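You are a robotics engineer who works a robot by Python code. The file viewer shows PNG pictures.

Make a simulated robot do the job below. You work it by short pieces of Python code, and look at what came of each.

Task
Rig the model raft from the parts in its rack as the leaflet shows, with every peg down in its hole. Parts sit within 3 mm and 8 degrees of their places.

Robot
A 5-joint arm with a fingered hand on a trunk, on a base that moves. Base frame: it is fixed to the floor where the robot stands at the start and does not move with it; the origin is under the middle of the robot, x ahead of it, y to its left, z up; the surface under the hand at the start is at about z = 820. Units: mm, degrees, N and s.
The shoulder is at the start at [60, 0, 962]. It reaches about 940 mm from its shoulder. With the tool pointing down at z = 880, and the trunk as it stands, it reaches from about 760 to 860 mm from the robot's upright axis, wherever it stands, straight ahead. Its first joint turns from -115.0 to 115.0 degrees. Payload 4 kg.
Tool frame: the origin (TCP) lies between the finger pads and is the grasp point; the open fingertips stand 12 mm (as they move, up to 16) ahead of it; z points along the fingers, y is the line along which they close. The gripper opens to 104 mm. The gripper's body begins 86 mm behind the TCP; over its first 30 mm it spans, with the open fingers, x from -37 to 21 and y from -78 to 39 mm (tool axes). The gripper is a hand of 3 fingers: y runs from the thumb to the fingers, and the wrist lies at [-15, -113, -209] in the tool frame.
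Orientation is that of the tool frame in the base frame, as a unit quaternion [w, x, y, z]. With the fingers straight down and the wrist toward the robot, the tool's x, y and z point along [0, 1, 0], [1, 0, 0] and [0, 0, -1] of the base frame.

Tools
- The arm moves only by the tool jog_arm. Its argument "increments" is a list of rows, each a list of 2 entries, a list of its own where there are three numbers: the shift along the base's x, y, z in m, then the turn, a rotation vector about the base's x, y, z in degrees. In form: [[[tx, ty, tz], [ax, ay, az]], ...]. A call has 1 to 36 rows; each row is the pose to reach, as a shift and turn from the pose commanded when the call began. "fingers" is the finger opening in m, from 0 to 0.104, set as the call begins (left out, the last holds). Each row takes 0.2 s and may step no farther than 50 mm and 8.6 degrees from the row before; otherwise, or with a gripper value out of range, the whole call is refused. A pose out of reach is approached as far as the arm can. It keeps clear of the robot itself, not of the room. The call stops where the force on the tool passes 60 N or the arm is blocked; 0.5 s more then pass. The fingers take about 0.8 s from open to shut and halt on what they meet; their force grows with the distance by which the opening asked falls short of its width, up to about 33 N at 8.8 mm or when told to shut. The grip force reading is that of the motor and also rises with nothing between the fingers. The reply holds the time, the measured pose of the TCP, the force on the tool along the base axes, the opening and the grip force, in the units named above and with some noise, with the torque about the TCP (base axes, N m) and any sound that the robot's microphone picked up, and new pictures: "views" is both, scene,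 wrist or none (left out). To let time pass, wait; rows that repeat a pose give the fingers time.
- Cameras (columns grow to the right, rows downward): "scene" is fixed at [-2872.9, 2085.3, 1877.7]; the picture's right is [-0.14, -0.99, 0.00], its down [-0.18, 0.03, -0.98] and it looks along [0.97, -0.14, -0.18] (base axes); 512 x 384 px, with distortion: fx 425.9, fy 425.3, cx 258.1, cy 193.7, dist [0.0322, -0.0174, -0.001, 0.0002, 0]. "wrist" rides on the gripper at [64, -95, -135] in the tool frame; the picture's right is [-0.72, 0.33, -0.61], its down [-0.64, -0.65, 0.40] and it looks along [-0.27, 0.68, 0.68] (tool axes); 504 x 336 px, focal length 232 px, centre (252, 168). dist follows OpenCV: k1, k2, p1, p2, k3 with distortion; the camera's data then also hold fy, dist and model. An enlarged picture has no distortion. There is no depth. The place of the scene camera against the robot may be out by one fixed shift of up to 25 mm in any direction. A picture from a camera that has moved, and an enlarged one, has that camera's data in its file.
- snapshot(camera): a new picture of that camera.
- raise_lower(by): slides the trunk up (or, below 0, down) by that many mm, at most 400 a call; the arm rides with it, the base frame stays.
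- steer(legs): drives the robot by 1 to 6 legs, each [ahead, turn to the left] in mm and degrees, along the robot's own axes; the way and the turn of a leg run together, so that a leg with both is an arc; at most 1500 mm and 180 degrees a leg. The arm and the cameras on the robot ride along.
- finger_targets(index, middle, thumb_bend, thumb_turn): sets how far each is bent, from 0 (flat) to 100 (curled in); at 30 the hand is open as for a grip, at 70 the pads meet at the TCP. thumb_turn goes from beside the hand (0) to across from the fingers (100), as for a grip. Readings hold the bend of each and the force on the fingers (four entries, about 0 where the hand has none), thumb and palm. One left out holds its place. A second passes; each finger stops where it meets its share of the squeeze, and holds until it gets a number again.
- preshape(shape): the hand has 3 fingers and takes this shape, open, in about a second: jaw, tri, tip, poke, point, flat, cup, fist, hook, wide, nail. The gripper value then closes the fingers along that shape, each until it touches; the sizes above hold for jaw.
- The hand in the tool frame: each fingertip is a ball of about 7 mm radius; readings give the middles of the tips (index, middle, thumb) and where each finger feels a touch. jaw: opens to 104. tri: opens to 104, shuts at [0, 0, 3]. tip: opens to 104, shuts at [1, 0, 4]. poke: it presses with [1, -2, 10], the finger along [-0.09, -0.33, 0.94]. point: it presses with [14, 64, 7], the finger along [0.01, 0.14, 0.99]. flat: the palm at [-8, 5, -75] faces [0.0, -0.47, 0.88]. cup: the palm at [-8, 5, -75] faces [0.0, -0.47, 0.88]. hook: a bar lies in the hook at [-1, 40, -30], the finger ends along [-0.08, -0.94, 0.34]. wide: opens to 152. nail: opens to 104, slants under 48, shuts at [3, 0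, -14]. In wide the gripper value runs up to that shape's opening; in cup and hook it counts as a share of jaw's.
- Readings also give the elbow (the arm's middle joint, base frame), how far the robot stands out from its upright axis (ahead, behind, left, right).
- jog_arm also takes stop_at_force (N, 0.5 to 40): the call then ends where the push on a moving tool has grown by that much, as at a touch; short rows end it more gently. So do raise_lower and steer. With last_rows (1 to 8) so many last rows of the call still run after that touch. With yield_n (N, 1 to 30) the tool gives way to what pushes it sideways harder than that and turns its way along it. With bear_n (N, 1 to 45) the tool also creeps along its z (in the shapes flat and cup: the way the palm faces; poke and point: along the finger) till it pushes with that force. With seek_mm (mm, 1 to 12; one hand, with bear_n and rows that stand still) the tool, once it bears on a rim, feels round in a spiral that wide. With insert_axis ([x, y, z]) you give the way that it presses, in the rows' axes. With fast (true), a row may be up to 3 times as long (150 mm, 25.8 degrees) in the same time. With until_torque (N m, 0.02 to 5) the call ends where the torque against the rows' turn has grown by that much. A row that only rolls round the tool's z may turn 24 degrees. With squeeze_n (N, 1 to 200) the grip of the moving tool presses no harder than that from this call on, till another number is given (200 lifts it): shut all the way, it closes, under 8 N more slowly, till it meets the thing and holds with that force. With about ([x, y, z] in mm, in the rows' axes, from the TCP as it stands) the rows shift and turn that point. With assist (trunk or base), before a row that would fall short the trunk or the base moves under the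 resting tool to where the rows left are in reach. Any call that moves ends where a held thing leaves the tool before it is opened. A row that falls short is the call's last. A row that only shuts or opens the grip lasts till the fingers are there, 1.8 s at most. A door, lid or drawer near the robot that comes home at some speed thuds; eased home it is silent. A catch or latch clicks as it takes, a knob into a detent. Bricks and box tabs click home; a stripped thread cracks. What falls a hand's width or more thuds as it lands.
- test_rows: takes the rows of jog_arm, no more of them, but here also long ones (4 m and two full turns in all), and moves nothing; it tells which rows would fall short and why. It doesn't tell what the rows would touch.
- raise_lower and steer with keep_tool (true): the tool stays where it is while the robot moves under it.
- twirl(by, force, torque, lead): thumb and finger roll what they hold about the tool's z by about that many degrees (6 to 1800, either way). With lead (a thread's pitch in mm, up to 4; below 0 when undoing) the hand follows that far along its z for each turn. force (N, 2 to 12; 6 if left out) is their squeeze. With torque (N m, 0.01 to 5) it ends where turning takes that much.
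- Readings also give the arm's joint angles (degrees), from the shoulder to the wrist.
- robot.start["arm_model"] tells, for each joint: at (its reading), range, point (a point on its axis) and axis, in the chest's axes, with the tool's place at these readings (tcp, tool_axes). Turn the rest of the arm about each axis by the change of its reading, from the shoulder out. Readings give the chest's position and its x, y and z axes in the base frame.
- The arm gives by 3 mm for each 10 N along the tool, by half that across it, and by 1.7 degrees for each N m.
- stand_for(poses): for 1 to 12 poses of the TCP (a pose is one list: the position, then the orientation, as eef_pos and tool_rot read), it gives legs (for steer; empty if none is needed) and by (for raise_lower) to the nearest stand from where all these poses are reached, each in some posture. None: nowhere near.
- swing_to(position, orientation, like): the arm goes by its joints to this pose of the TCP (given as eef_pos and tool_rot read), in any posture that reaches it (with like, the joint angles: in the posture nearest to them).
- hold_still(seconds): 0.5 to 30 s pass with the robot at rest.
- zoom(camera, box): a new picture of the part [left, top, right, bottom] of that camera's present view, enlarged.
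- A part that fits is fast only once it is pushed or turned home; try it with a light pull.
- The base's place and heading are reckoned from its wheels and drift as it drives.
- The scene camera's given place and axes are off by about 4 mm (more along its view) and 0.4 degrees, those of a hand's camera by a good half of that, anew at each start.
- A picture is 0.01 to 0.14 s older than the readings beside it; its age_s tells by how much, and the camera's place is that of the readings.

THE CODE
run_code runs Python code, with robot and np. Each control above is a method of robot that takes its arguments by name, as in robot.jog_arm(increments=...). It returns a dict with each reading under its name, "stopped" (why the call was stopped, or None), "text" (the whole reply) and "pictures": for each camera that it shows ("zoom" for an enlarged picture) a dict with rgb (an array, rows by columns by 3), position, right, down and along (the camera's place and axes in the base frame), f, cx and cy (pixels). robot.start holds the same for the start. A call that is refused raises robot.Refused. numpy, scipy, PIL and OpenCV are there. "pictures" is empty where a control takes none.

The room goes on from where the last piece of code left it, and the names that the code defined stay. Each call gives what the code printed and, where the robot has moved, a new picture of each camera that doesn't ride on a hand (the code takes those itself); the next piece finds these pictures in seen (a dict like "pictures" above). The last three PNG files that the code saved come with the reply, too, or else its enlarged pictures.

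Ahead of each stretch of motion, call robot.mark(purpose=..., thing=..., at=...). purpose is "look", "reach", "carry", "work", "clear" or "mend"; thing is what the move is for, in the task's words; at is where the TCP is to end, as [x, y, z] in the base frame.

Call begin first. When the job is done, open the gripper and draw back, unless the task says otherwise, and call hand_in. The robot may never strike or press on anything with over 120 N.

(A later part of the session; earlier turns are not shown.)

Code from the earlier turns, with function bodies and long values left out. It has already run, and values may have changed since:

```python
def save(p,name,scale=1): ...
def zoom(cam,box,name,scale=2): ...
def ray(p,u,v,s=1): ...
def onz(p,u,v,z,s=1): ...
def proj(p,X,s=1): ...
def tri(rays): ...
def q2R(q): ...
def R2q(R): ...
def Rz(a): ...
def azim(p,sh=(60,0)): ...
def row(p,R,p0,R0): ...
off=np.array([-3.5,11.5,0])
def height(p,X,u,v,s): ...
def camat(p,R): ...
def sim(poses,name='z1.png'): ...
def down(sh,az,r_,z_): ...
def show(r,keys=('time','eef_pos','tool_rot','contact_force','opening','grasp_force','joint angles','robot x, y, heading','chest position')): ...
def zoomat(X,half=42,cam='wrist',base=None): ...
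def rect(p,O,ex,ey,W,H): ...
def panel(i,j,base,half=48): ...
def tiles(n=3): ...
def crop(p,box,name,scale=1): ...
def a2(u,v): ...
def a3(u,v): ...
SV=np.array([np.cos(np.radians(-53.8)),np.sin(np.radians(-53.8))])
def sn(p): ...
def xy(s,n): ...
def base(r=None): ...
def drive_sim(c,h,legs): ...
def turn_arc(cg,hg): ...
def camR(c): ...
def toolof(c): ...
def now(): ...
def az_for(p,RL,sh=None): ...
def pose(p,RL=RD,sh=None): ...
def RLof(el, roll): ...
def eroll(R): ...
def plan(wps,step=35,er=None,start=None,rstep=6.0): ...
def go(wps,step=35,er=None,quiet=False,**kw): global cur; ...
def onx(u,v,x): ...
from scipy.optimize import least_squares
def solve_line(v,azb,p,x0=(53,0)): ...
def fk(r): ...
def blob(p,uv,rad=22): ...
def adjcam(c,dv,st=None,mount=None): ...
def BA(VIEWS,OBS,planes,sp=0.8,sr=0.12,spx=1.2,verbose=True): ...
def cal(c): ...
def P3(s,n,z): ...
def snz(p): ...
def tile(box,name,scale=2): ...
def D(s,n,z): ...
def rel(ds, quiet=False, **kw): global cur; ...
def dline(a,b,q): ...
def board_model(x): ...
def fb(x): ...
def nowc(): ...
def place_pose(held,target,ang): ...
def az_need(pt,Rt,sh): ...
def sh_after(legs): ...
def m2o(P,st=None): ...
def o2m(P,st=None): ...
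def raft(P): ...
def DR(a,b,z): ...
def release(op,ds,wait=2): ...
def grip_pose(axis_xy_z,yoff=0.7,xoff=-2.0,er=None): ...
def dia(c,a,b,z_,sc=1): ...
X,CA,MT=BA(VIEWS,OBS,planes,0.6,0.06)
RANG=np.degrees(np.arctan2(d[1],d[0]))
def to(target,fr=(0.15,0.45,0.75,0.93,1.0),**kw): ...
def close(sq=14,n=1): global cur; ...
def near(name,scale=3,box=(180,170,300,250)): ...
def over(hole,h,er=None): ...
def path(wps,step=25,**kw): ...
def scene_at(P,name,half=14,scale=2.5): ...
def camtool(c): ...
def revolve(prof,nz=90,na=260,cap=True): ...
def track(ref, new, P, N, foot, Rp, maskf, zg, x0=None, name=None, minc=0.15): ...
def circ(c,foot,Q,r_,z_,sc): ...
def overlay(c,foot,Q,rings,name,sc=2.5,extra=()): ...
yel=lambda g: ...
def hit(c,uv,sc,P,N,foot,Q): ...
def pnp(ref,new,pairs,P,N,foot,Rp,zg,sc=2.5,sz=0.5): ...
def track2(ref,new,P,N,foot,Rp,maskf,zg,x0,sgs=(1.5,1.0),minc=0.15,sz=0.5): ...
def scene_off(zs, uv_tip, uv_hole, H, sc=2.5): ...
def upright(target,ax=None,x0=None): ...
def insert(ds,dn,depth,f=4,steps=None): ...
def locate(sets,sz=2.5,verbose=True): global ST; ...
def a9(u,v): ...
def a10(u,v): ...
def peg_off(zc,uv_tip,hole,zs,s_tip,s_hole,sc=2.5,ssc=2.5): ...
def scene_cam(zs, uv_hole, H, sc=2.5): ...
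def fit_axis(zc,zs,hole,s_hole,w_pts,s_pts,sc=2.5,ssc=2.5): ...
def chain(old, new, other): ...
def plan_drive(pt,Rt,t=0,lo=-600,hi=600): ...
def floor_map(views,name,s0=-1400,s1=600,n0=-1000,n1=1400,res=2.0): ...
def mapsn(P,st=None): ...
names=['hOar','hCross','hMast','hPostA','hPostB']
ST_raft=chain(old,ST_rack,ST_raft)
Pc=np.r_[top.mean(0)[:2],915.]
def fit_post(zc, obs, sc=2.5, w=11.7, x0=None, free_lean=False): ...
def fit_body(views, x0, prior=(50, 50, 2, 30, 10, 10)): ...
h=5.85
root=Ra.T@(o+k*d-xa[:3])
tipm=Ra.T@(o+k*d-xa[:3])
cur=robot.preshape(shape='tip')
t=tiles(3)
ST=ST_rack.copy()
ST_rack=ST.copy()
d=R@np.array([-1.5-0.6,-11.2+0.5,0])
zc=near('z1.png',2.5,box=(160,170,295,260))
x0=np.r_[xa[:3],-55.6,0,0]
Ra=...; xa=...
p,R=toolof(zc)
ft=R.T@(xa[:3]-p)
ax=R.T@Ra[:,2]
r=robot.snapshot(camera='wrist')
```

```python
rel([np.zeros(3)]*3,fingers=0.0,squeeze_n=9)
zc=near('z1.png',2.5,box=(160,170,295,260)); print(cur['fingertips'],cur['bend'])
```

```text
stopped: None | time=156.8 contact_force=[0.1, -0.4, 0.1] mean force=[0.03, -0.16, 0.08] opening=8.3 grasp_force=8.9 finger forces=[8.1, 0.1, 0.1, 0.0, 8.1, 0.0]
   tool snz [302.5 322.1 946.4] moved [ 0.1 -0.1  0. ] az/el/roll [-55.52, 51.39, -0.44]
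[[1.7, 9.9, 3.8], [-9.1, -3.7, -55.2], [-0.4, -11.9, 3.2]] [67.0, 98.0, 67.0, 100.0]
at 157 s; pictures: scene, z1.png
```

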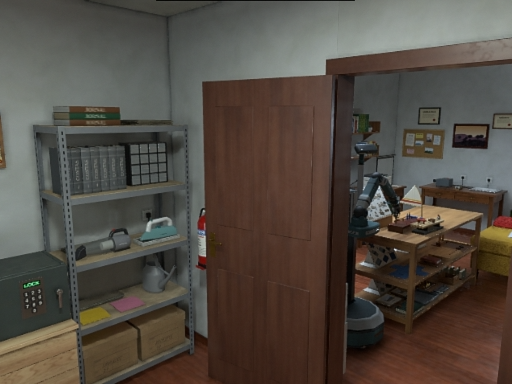

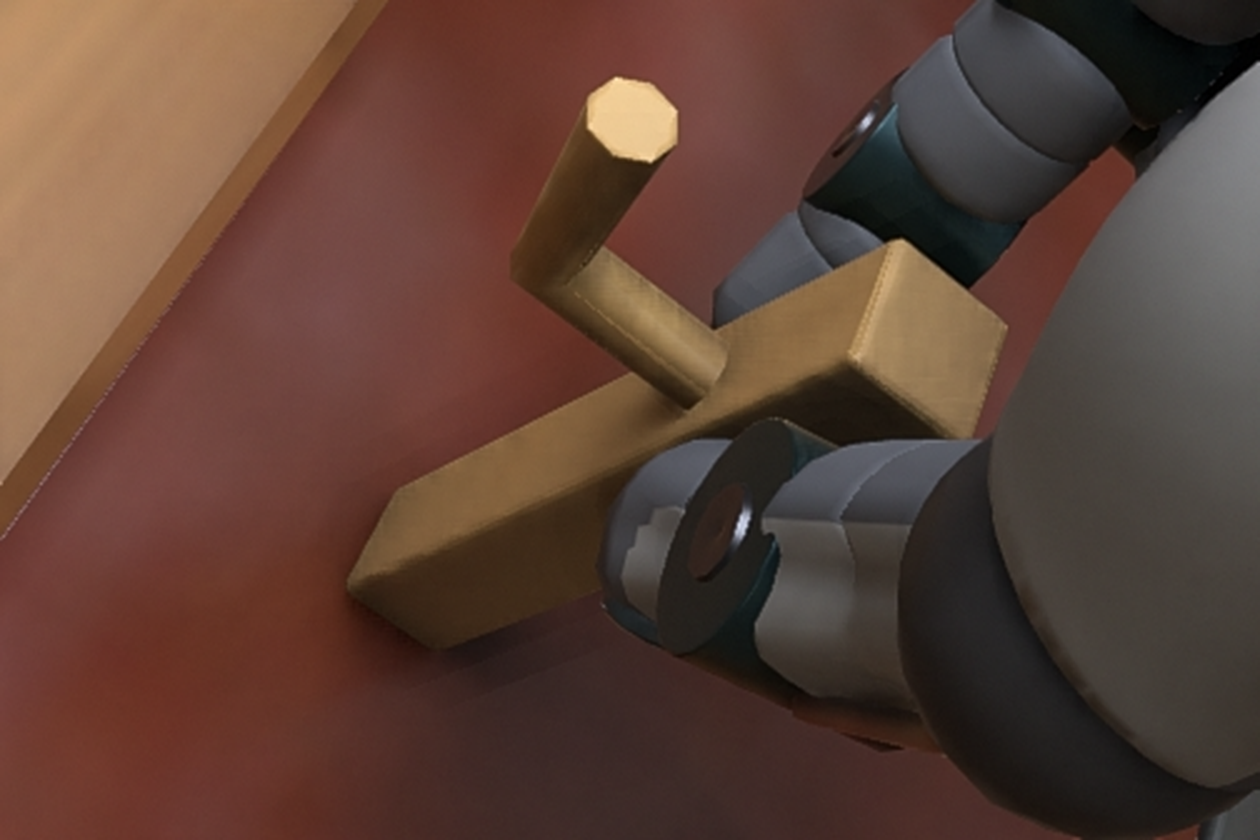

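```python
robot.mark(purpose='carry',thing='cross',at=[float(x) for x in m2o(X['hCross'],ST_raft)+[0,0,60]])
rel([D(0.5,0,1.5),D(0.7,0,5),D(0.7,0,10),D(0.7,0,15),D(0.7,0,20),D(0.7,0,25),D(0.7,0,30)],stop_at_force=5)
zc=near('z1.png',2.5,box=(160,170,295,260)); print(cur['fingertips'],cur['bend'])
zs=scene_at(np.r_[xa[:2],935],'z2.png',half=14)
```

```text
stopped: None | time=158.6 contact_force=[-0.1, 0.0, -0.3] opening=8.3 grasp_force=9.1 finger forces=[7.9, 0.0, 0.0, 0.0, 8.0, 0.0]
   tool snz [304.6 323.6 975.3] moved [ 2.1  1.6 28.8] az/el/roll [-55.53, 51.51, -0.48]
[[1.7, 9.9, 3.8], [-9.5, -2.9, -59.2], [-0.4, -11.9, 3.2]] [67.0, 100.0, 67.0, 100.0]
at 159 s; pictures: scene, z1.png, z2.png
```

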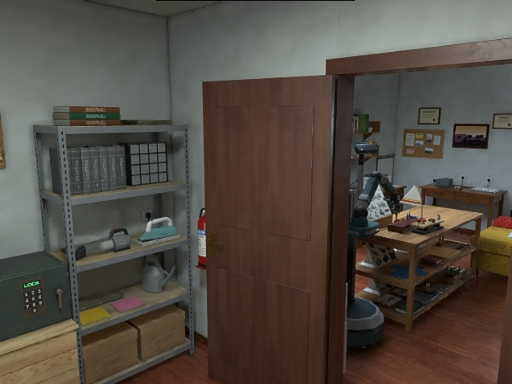

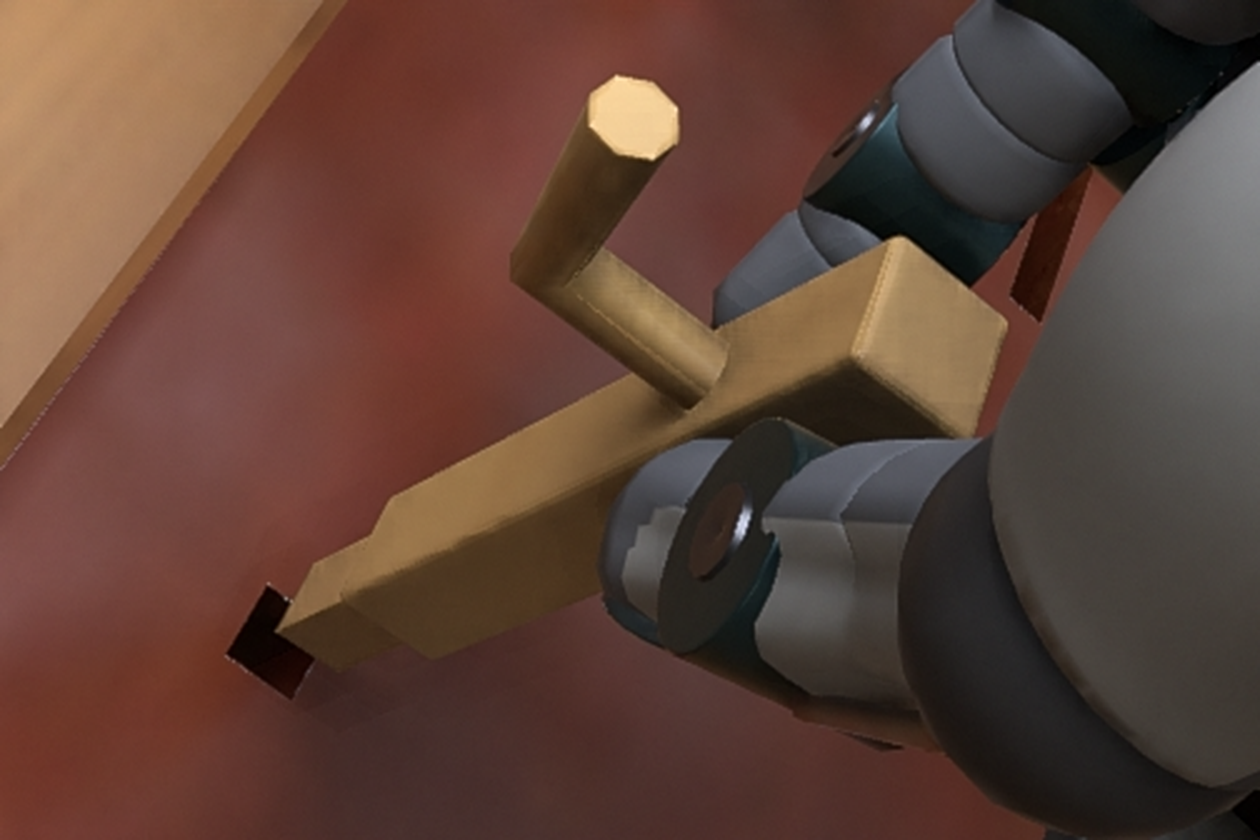

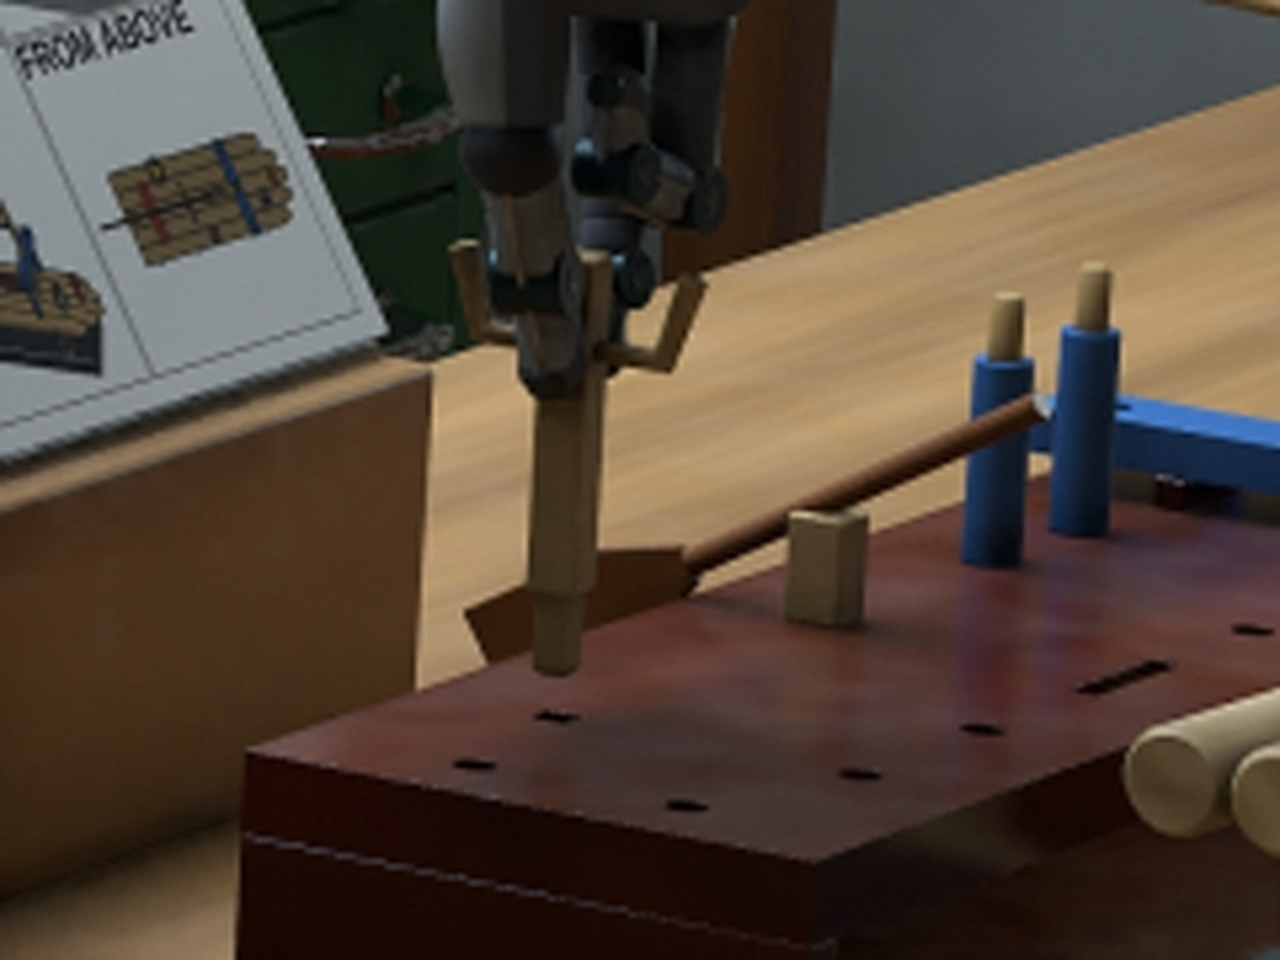

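```python
x0=np.r_[xa[:2],916,-55.6,0,0]
xb,Rb=fit_body([(cal(zc),2.5,[(tipm,(633,118)),((-h,h,0),(340,593)),((h,h,0),(392,497)),((-h,-h,0),(431,660)),((h,h,79.2),(898,235)),((-h,h,79.2),(850,356)),((h,-h,79.2),(1009,323)),(root,(708,372))],3)],x0,prior=(50,50,2,5,3,3))
c=cal(zc)
def g(y): return np.ravel([proj(c,xb[:3]+Rb@np.array([a*y[0]/2,b*y[0]/2,-y[1]]),2.5)-uv for (a,b),uv in [((-1,1),(275,632)),((1,1),(316,562)),((-1,-1),(336,672))]])
s=least_squares(g,[8,18]); print('peg side, length',s.x,s.fun.round(1))
H=np.array([onz(c,u,v,886.3,2.5) for u,v in [(225,656),(269,583),(293,700)]]); print([snz(q).round(1).tolist() for q in H],np.linalg.norm(H[0]-H[1]),np.linalg.norm(H[0]-H[2]))
PEGL=s.x[1]; PEGW=s.x[0]
p,R=toolof(zc); held=dict(p=R.T@(xb[:3]-Rb[:,2]*PEGL-p),R=R.T@Rb,ax=R.T@Rb[:,2]); print(held)
tgt=m2o(X['hCross'],ST_raft)
pt,Rt=place_pose(held,tgt+[0,0,10],RANG+ST_raft[2]); print(snz(pt),eroll(Rt))
dd,pre=plan_drive(pt,Rt,0,-100,400); print(np.linalg.norm(pre[:2]-base()[2]))
```

```text
foot [304.  324.9 915.9] heading -53.3 lean s,n [-1.4  0.1] +- [0.2 0.5 0.8 0.5 0.2 0.2] res [ 0.9  0.  -0.9  0.8  0.2 -1.2  0.9  0.3 -0.2 -0.9 -0.4  0.1 -0.1  0.2 -0.5  0.7]
peg side, length [ 8.1 19. ] [-0.  -2.6 -3.4  0.   1.9 -0.6]
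[[299.7, 329.1, 886.3], [308.9, 328.9, 886.3], [299.9, 320.2, 886.3]] 9.170793300828187 8.858468333766346
{'p': array([ 1.6, -2.2, 78.3]), 'R': array([[ 0.,  1., -0.],
       [ 1., -0.,  0.],
       [ 0., -0., -1.]]), 'ax': array([-0.,  0., -1.])}
[457.6 109.  998.1] (np.float64(-60.998398179116634), np.float64(52.90203293019713), -0.369060429649336)
drive 132.07467550786308 shoulder [-334.   193.9] centre [-333.   253.9] heading -144.83665108438137 pre [460.  241.  998.1]
796.1929886004701
at 159 s; pictures: none, as the robot has not moved
```

```python
er=eroll(Rt)[1:]
print(er, cur['joint angles'])
for z in (1045,1020,998,969):
    for extra in (0,10,20):
        q=np.r_[pre[:2]+extra*SV,z]
        p,R=now(); rr=row(q,pose(q,RLof(*er)),p,R)
        r=robot.test_rows(increments=[[[float(x) for x in rr[0]],[float(x) for x in rr[1]]]]); print(z,extra,r['text'][:200].replace('\n',' '))
am=robot.start['arm_model']; print(am)
```

```text
(np.float64(52.90203293019713), -0.369060429649336) [-89.6, 31.4, 0.0, 94.9, 0.0, 15.2, -0.2]
1045 0 would fall short: row 1 (row 1: the arm is stretched; short by 3.0 mm and 0.0 degrees; the last pose is in reach with the trunk moved by 50.0 mm; with assist the robot looks for a place from which the
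1045 10 would fall short: row 1 (row 1: the arm is stretched; short by 13.0 mm and 0.0 degrees; the last pose is in reach with the trunk moved by 100.0 mm; with assist the robot looks for a place from which t
1045 20 would fall short: row 1 (row 1: the arm is stretched; short by 25.0 mm and 1.0 degrees; no clear posture reaches the last pose from here; it does with the tool turned by [-26.0, -15.0, 0.0] degrees ab
1020 0 every row is in reach fingertips at the last pose, as now bent (base frame): [[786.0, 83.0, 1016.0], [771.0, 88.0, 1079.0], [775.0, 101.0, 1017.0]]
1020 10 would fall short: row 1 (row 1: the arm is stretched; short by 8.0 mm and 0.0 degrees; the last pose is in reach with the trunk moved by 50.0 mm; with assist the robot looks for a place from which the
1020 20 would fall short: row 1 (row 1: the arm is stretched; short by 18.0 mm and 0.0 degrees; no clear posture reaches the last pose from here; it does with the tool turned by [-26.0, -15.0, 0.0] degrees ab
998 0 every row is in reach fingertips at the last pose, as now bent (base frame): [[786.0, 83.0, 994.0], [771.0, 88.0, 1057.0], [775.0, 101.0, 995.0]]
998 10 would fall short: row 1 (row 1: the arm is stretched; short by 3.0 mm and 0.0 degrees; the last pose is in reach with the trunk moved by 50.0 mm; with assist the robot looks for a place from which the
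998 20 would fall short: row 1 (row 1: the arm is stretched; short by 14.0 mm and 0.0 degrees; no clear posture reaches the last pose from here; it does with the tool turned by [-26.0, -15.0, 0.0] degrees ab
969 0 every row is in reach fingertips at the last pose, as now bent (base frame): [[786.0, 83.0, 965.0], [771.0, 88.0, 1028.0], [775.0, 101.0, 966.0]]
969 10 every row is in reach fingertips at the last pose, as now bent (base frame): [[792.0, 75.0, 965.0], [777.0, 80.0, 1028.0], [780.0, 93.0, 966.0]]
969 20 would fall short: row 1 (row 1: the arm is stretched; short by 10.0 mm and 0.0 degrees; no clear posture reaches the last pose from here; it does with the tool turned by [-26.0, -15.0, 0.0] degrees ab
{'at': [-34.66, 28.93, 0.0, 38.42, 0.0, 75.65, 0.23], 'range': [[-112.0, 112.0], [-18.0, 155.0], [0.0, 0.0], [2.0, 147.0], [0.0, 0.0], [-115.0, 115.0], [-172.0, 172.0]], 'point': [[60.0, -0.1, -99.9], [60.0, -0.2, 0.1], [100.5, 27.8, 89.2], [221.9, 111.7, 279.0], [296.2, 163.1, 357.2], [479.3, 289.6, 450.1], [513.9, 313.6, 394.2]], 'axis': [[0.0, 0.0002, -1.0], [-0.5686, 0.8226, 0.0001], [0.0, 0.0, 0.0], [-0.5686, 0.8226, 0.0001], [0.0, 0.0, 0.0], [-0.5686, 0.8226, 0.0001], [0.4951, 0.3424, -0.7986]], 'slides': [False, False, False, False, False, False, False], 'tcp': [564.0, 366.8, 241.0], 'tool_axes': [[-0.566, 0.8244, 0.0025], [0.8244, 0.566, 0.0001], [-0.0013, 0.0022, -1.0]]}
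at 159 s; pictures: scene
```

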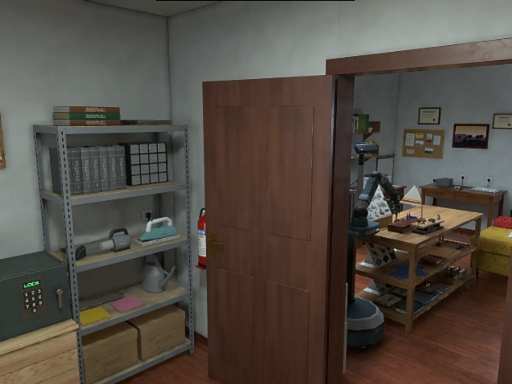

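```python
dd,pre=plan_drive(pt,Rt,9,-100,400); print(np.linalg.norm(pre[:2]-base()[2]))
sh,c_,h_=sh_after([[dd,9]]); print('centre in map',mapsn(c_))
p,R=now()
hi=np.r_[pre[:2],1040]-np.r_[12*SV,0]
print(snz(p),snz(hi))
go([p+D(3,-3,35),p*0.6+hi*0.4+[0,0,36],hi],step=30,er=er)
LEG=[dd,9]
cur=robot.steer(legs=[LEG]); show(cur)
t=tiles(3); save(t,'w.png',1)
print({k:np.round(proj(cal(t),m2o(X[k],ST_raft))).tolist() for k in names})
```

```text
drive 135.5301598538296 shoulder [-314.1  191.4] centre [-322.4  250.8] heading -135.83665108438137 pre [417.6 123.9 998.1]
776.071802326725
centre in map [-332.8  238.2]
[304.6 323.6 975.3] [ 405.6  123.9 1040. ]
stopped: None | time=161.5 eef_pos=[654.0, 65.5, 1039.8] contact_force=[-0.6, -0.6, 0.2] opening=8.4 grasp_force=8.9 finger forces=[8.5, 0.1, 0.0, 0.1, 8.5, 0.0]
   tool [ 653.9   63.8 1040.6] err [-0.6  0.   0.6] az/el/roll [-70.25, 52.96, -0.05] rows 12
stopped: None | time=163.0 eef_pos=[664.5, 22.5, 1040.6] tool_rot=[0.0, 0.968, 0.249, -0.001] contact_force=[-0.4, 0.2, -0.1] opening=8.4 grasp_force=9.1 joint angles=[-74.5, 53.1, 0.0, 45.5, 0.0, 44.4, -0.1] robot x, y, heading=[326.8, 728.4, -136.1] chest position=[326.8, 727.0, 1091.6]
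{'hOar': [238.0, 1187.0], 'hCross': [529.0, 701.0], 'hMast': [661.0, 481.0], 'hPostA': [578.0, 413.0], 'hPostB': [736.0, 541.0]}
at 163 s; pictures: scene, w.png
```

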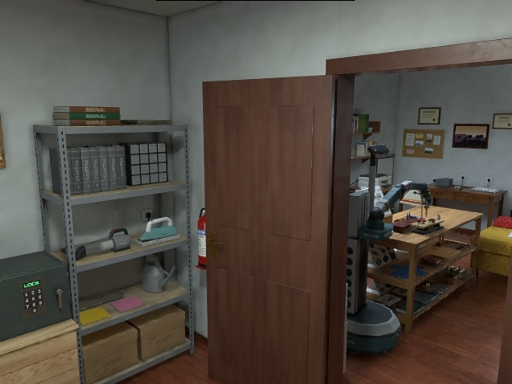

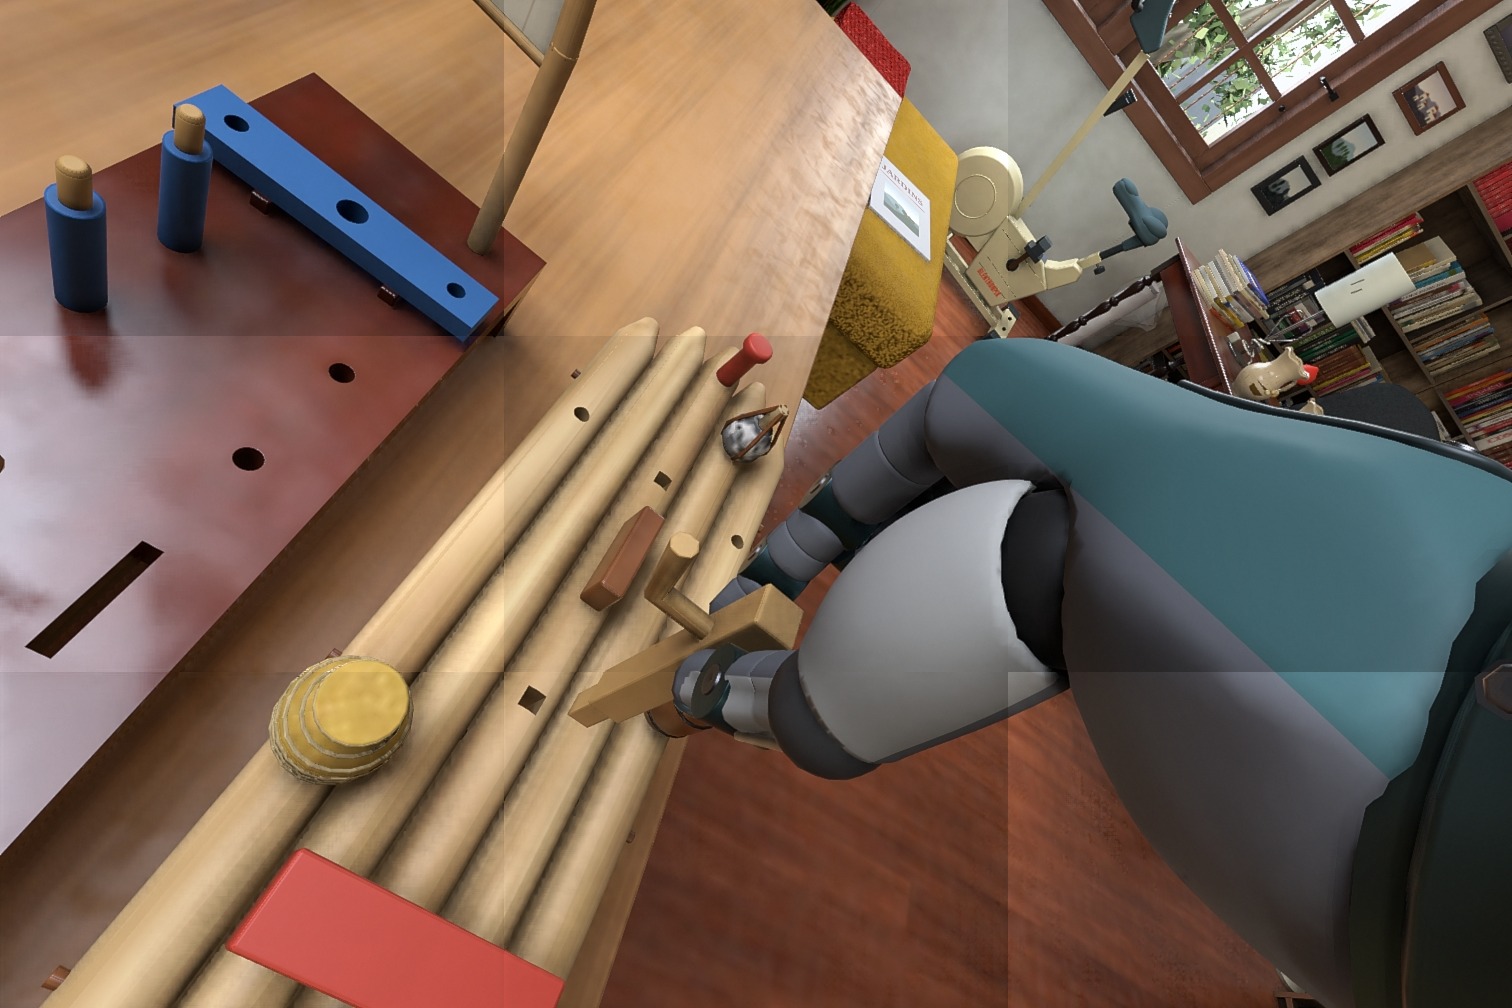

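```python
ST=ST_raft.copy(); locate([(t,{'hCross':(532,700),'hMast':(662.7,480),'hPostA':(581.5,414),'hPostB':(737.7,541.5)},1)]); ST_raft=ST.copy()
ST=ST_rack.copy(); locate([(t,{'rBarrel':(248,458.5),'rBollard':(341.5,372.5),'blueF':(236.5,123),'blueM':(352.5,211),'blueN':(456,290),'postATop':(71.5,163),'postBTop':(189.5,111),'rs1':(25,645),'rs2':(142,541),'rs3':(164,552),'rs4':(50,658)},1)]); ST_rack=ST.copy()
T_rack_view=t
ST=ST_raft.copy()
tgt=m2o(X['hCross'])
pt,er=upright(tgt+[0,0,8]); Rp=pose(pt,RLof(*er))@held['R']; print(snz(pt),er,'heading',np.degrees(np.arctan2(Rp[1,0],Rp[0,0])),'wanted',RANG+ST[2])
robot.mark(purpose='carry',thing='cross',at=[float(x) for x in pt-[0,0,27]])
go([pt+[0,0,14],pt],step=22,er=er)
zc=near('z1.png',2.5,box=(165,205,240,255)); zs=scene_at(tgt+[0,0,15],'z2.png',half=8)
```

```text
stand [-2.91, -12.87, -1.72, -0.3] {'hCross': [0.1, -0.1], 'hMast': [0.1, 1.0], 'hPostA': [-0.4, -0.6], 'hPostB': [0.1, 0.0]}
stand [-10.55, -14.94, -1.28, -0.2] {'rBarrel': [0.6, 0.3], 'rBollard': [0.0, -1.0], 'blueF': [0.7, -0.3], 'blueM': [0.7, -0.3], 'blueN': [1.0, -0.4], 'postATop': [-1.2, 2.1], 'postBTop': [-0.8, 2.4], 'rs1': [0.4, 3.0], 'rs2': [0.3, -1.9], 'rs3': [-0.6, -1.9], 'rs4': [-0.6, -0.1]}
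[458.5 108.  995.9] (np.float64(52.90203296806869), np.float64(-0.37143354236273807)) heading -58.93790672101621 wanted -58.984274593123985
stopped: None | time=164.2 eef_pos=[673.3, 13.6, 995.5] contact_force=[0.3, -0.5, -0.5] opening=8.4 grasp_force=8.7 finger forces=[8.5, 0.0, 0.0, 0.0, 8.6, 0.0]
   tool [673.8  11.9 995.8] err [ 0.9  0.1 -0.2] az/el/roll [-61.12, 52.68, -0.67] rows 4
at 164 s; pictures: scene, z1.png, z2.png
```

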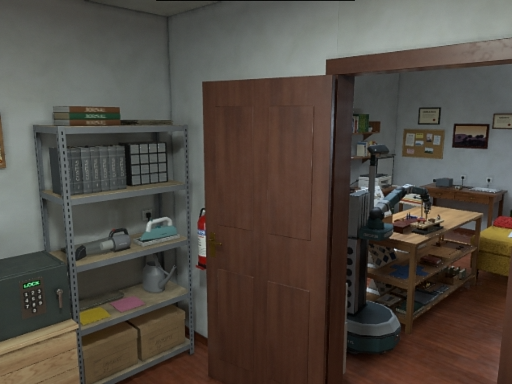

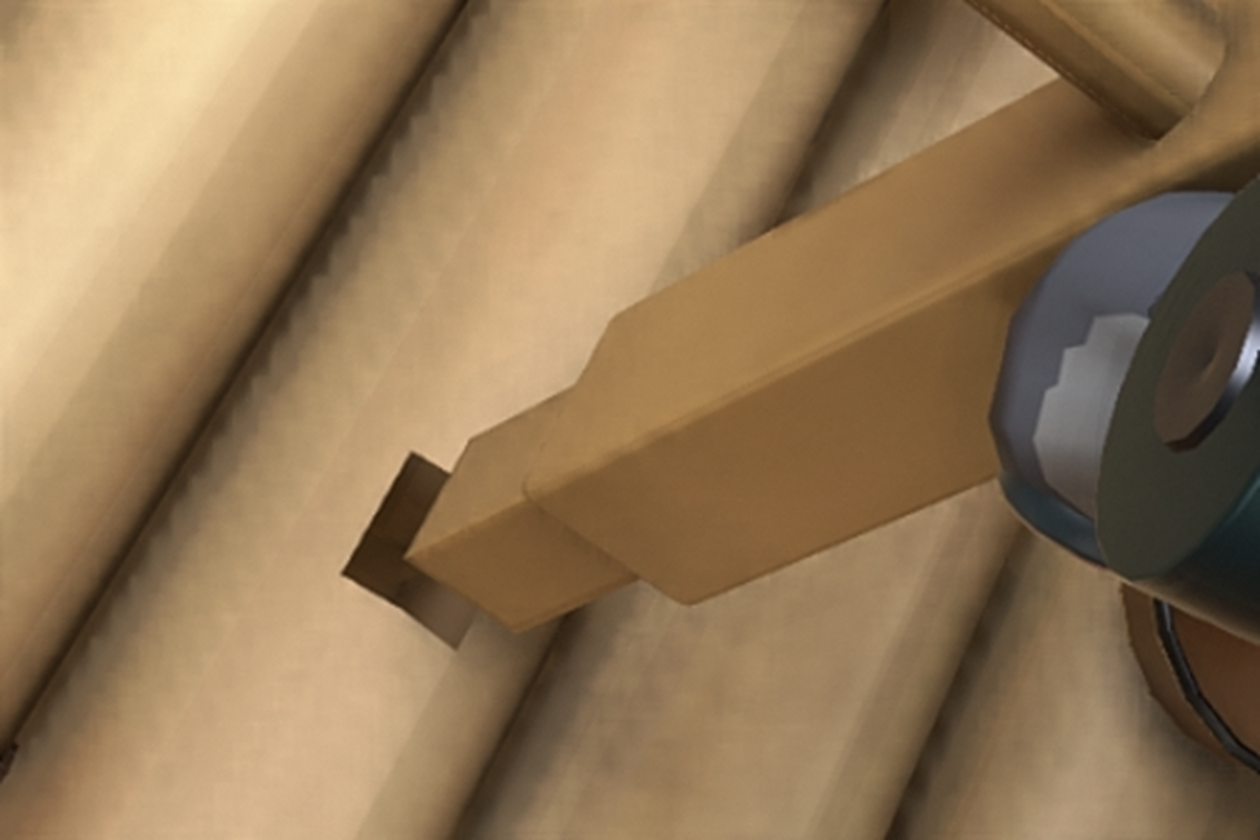

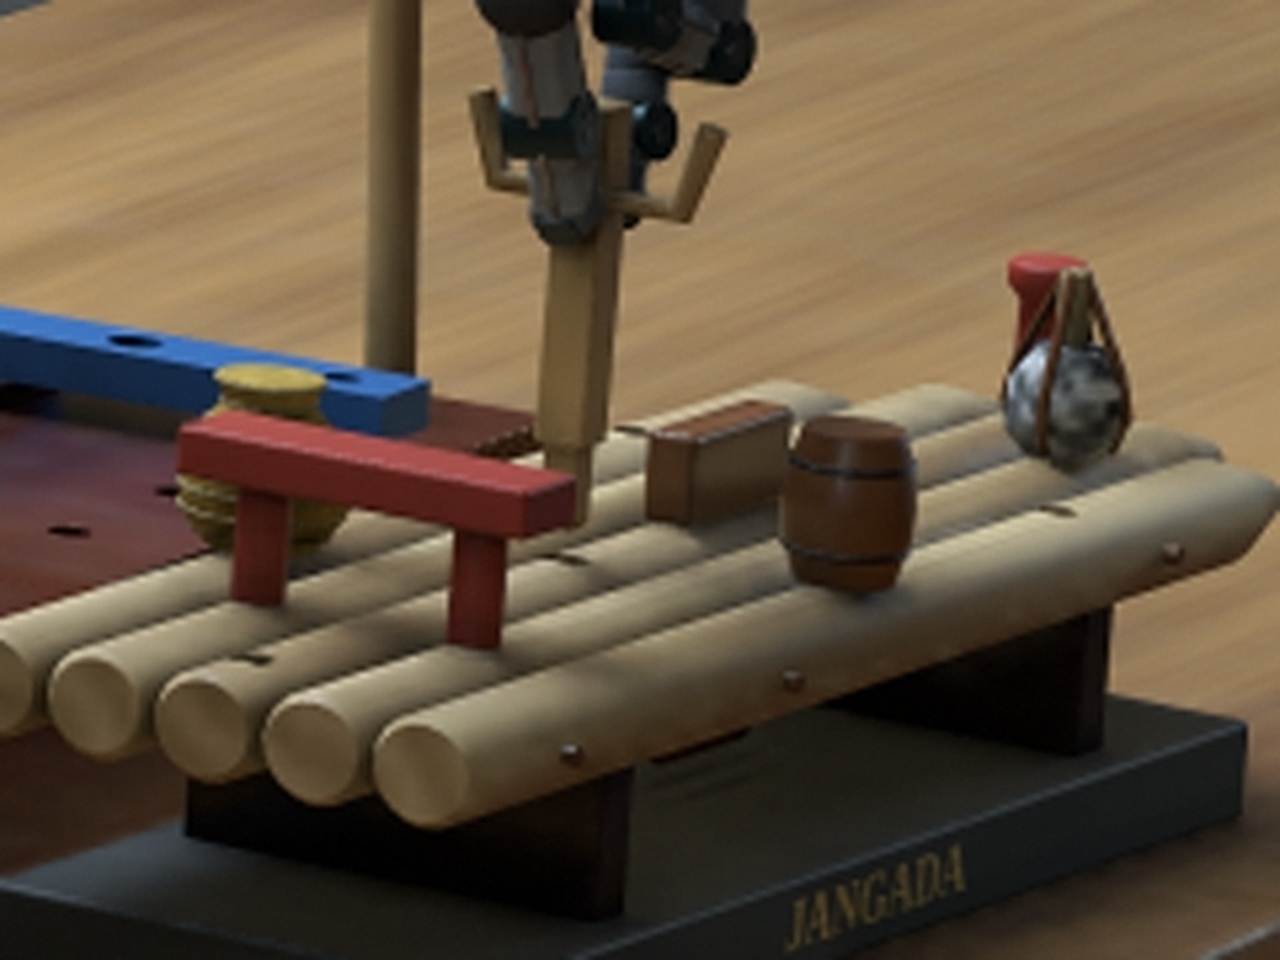

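```python
def sq_off(zc,hole_uv,peg_uv,H,dzs,sc=2.5,drop=0.8):
    c=cal(zc); Hc=np.array([onz(c,*uv,H[2]-drop,sc) for uv in hole_uv])
    def des(Q): 
        a=Q[1]-Q[0]; b=Q[0]-Q[2]; return (Q[1]+Q[2])/2,np.round([np.linalg.norm(a),np.linalg.norm(b)],2).tolist(),np.round([np.degrees(np.arctan2(a[1],a[0])),np.degrees(np.arctan2(b[1],b[0]))-90],1).tolist()
    hc,hs,ha=des(Hc); print('hole',snz(hc),hs,ha)
    out=[]
    for dz in dzs:
        pc,ps,pa=des(np.array([onz(c,*uv,H[2]+dz,sc) for uv in peg_uv])); e=snz(pc)-snz(hc); print('dz',dz,'peg-hole',np.round(e[:2],2).tolist(),ps,pa); out.append(e)
    return out
es=sq_off(zc,[(341,572),(412,451),(456,651)],[(403,557),(470,438),(515,634)],tgt,[7,8,9])
so=scene_off(zs,(564.5,522),(558,559),tgt); print(so,[round(float(e[:2]@so[2]),2) for e in es])
```

```text
hole [457.4 110.1 908.8] [8.3, 8.43] [-59.6, -59.6]
dz 7 peg-hole [-0.67, -0.22] [7.94, 8.05] [-59.0, -59.4]
dz 8 peg-hole [-1.08, 0.13] [7.9, 8.01] [-59.0, -59.4]
dz 9 peg-hole [-1.48, 0.49] [7.86, 7.97] [-59.0, -59.4]
(0.81, 8.88, [0.4, -0.92]) [-0.07, -0.55, -1.04]
at 164 s; pictures: none, as the robot has not moved
```

```python
rel([D(0.6,0,-2),D(0.9,0,-4.5),D(0.9,0,-5.8),D(0.9,0,-5.8)],stop_at_force=2.5)
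zc=near('z1.png',2.5,box=(172,217,232,257)); zs=zoomat(np.array(tgt+[0,0,10])-off,5,'scene',base=seen['scene']); print(zs['f']); 
crop(zs,(156,112,356,262),'z2.png',6)
```

```text
stopped: None | time=165.2 contact_force=[0.4, 0.0, 0.0] opening=8.4 grasp_force=9.2 finger forces=[8.5, 0.1, 0.1, 0.1, 8.5, 0.0]
   tool snz [460.1 108.8 991.4] moved [ 1.2  0.  -4.4] az/el/roll [-61.08, 52.66, -0.67]
6803.5
at 165 s; pictures: scene, z1.png, z2.png
```

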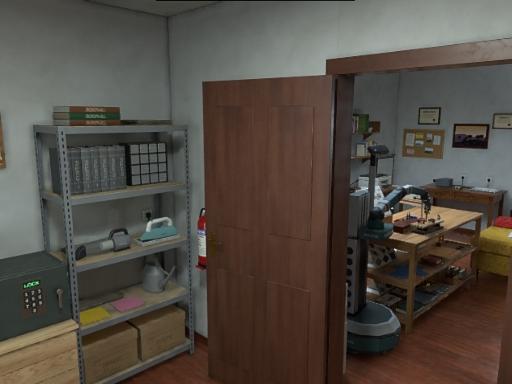

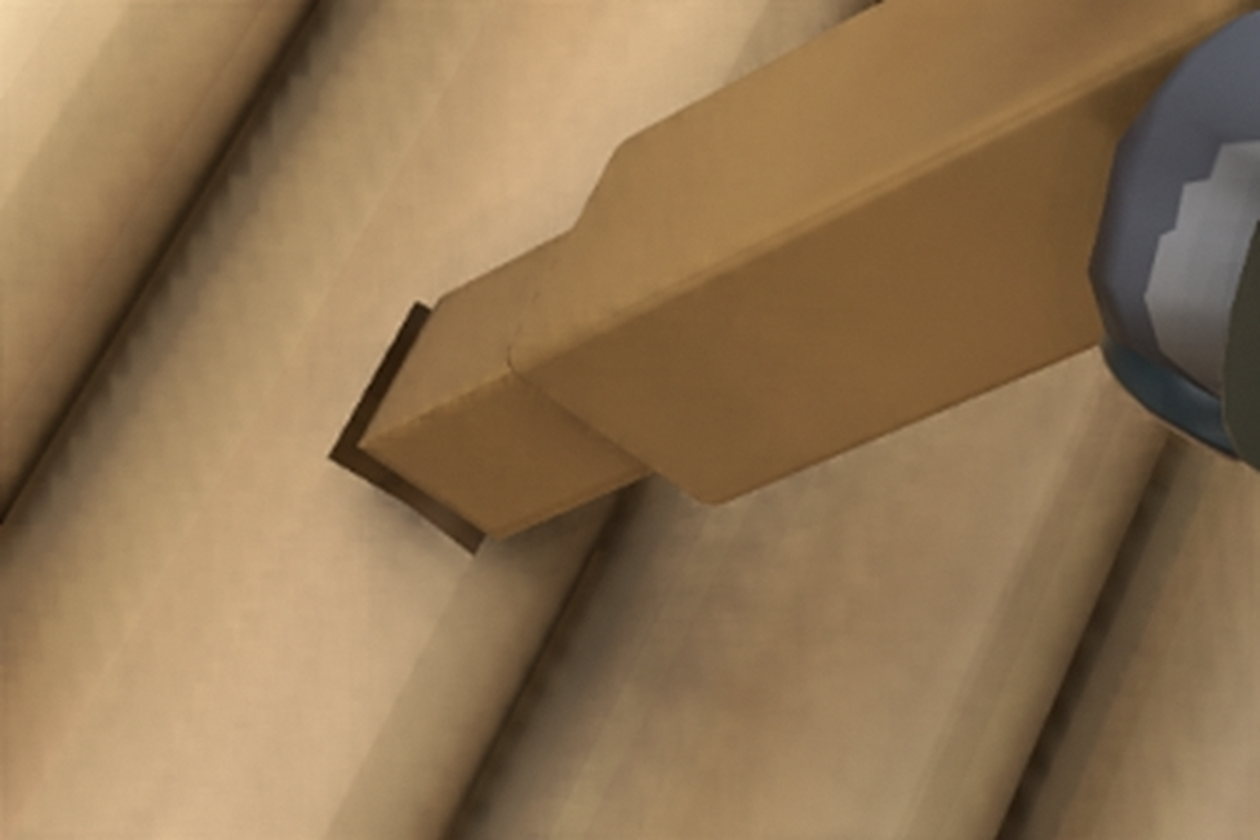

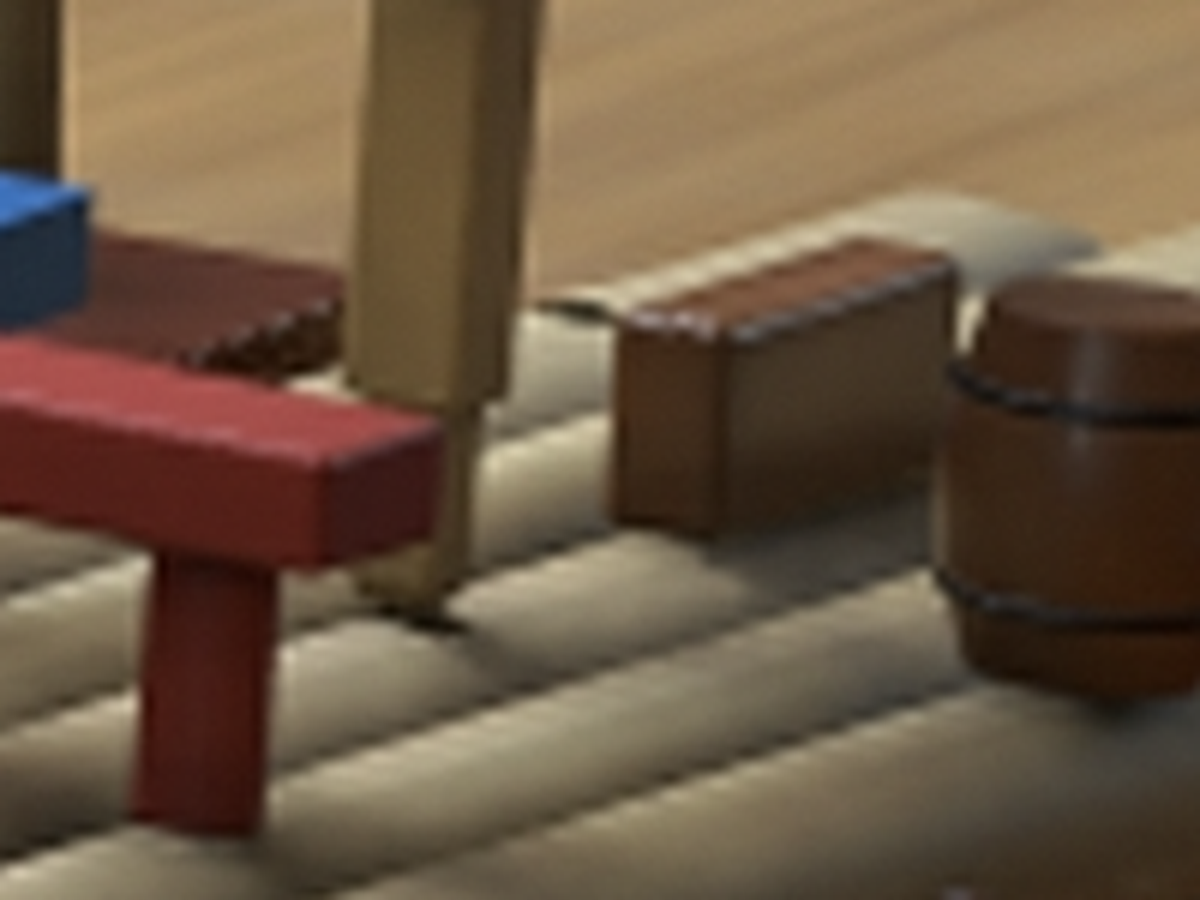

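```python
es=sq_off(zc,[(328,456),(416,300),(474,556)],[(357,444),(441,297),(496,540)],tgt,[0.5,1,1.5,2,2.5])
```

```text
hole [458.3 109.5 908.8] [8.4, 8.47] [-58.9, -59.4]
dz 0.5 peg-hole [0.4, -0.42] [7.95, 8.08] [-59.4, -59.5]
dz 1 peg-hole [0.2, -0.24] [7.93, 8.06] [-59.4, -59.5]
dz 1.5 peg-hole [-0.0, -0.06] [7.92, 8.04] [-59.4, -59.5]
dz 2 peg-hole [-0.21, 0.11] [7.9, 8.02] [-59.4, -59.5]
dz 2.5 peg-hole [-0.41, 0.29] [7.88, 8.0] [-59.4, -59.5]
at 165 s; pictures: none, as the robot has not moved
```

```python
insert(-0.05,0.1,10,f=2.5,steps=[0.8,1.8,3,4.5,7,10])
zc=near('z1.png',2.5,box=(165,195,255,255))
```

```text
stopped: None | time=166.9 contact_force=[0.1, 1.0, -0.7] opening=8.4 grasp_force=9.7 finger forces=[8.5, 0.1, 0.0, 0.0, 8.5, 0.0]
   tool snz [460.4 108.8 980.7] moved [  0.3   0.  -10.7] az/el/roll [-61.05, 52.69, -0.55]
at 167 s; pictures: scene, z1.png
```

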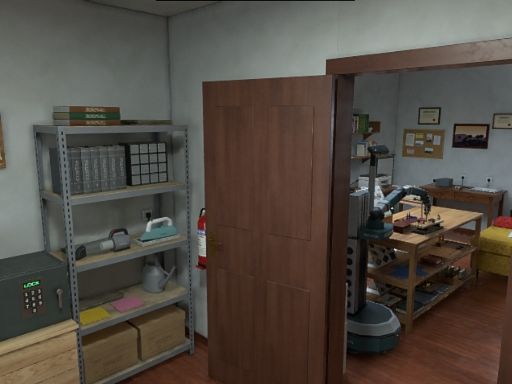

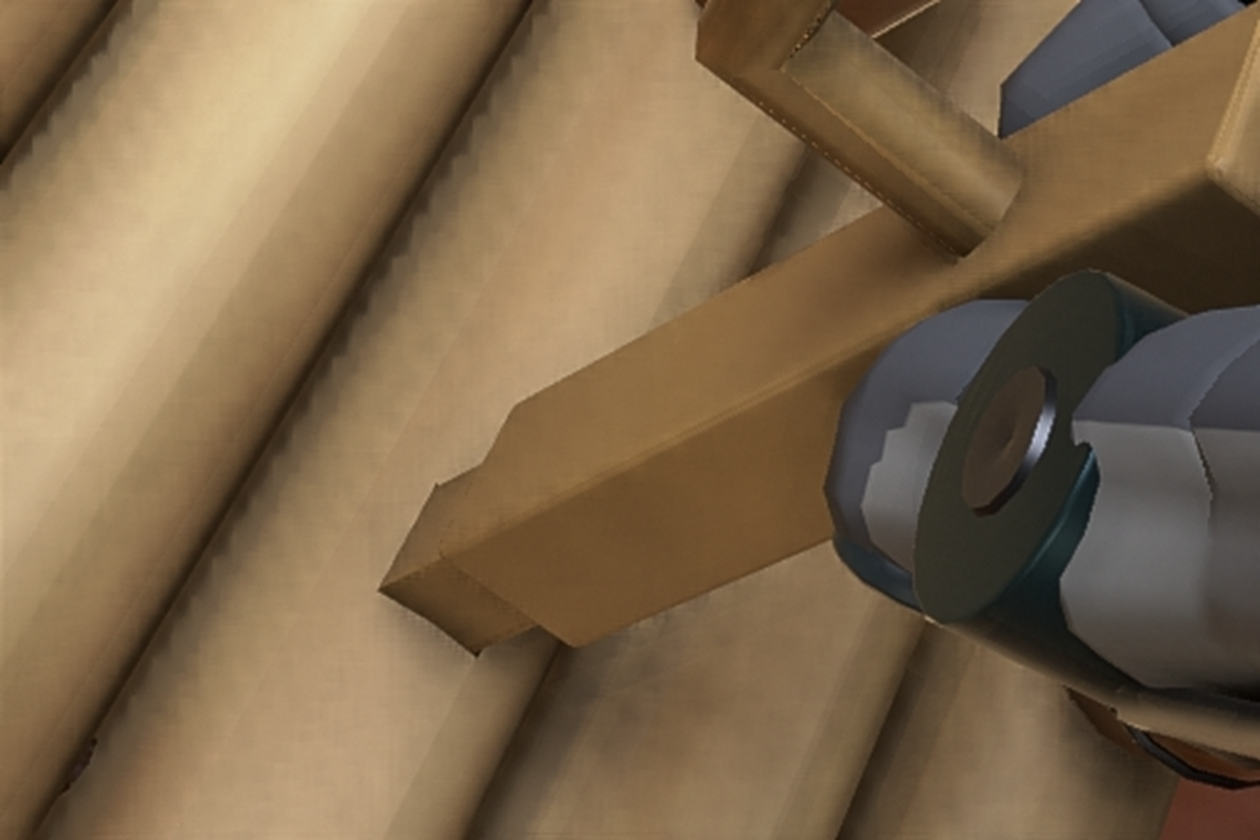

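```python
insert(0,0,12.5,f=4,steps=[2.5,5.5,8,9.5,10.5,11.5,12.5])
zc=near('z1.png',2.5,box=(165,195,255,255)); zs=scene_at(tgt+[0,0,30],'z2.png',half=8)
```

```text
stopped: None | time=168.5 contact_force=[-0.1, 0.3, 0.5] opening=8.4 grasp_force=8.6 finger forces=[8.7, 0.0, 0.0, 0.1, 8.5, 0.0]
   tool snz [461.  107.  968.9] moved [  0.5  -1.8 -11.7] az/el/roll [-61.12, 52.7, -0.65]
at 169 s; pictures: scene, z1.png, z2.png
```

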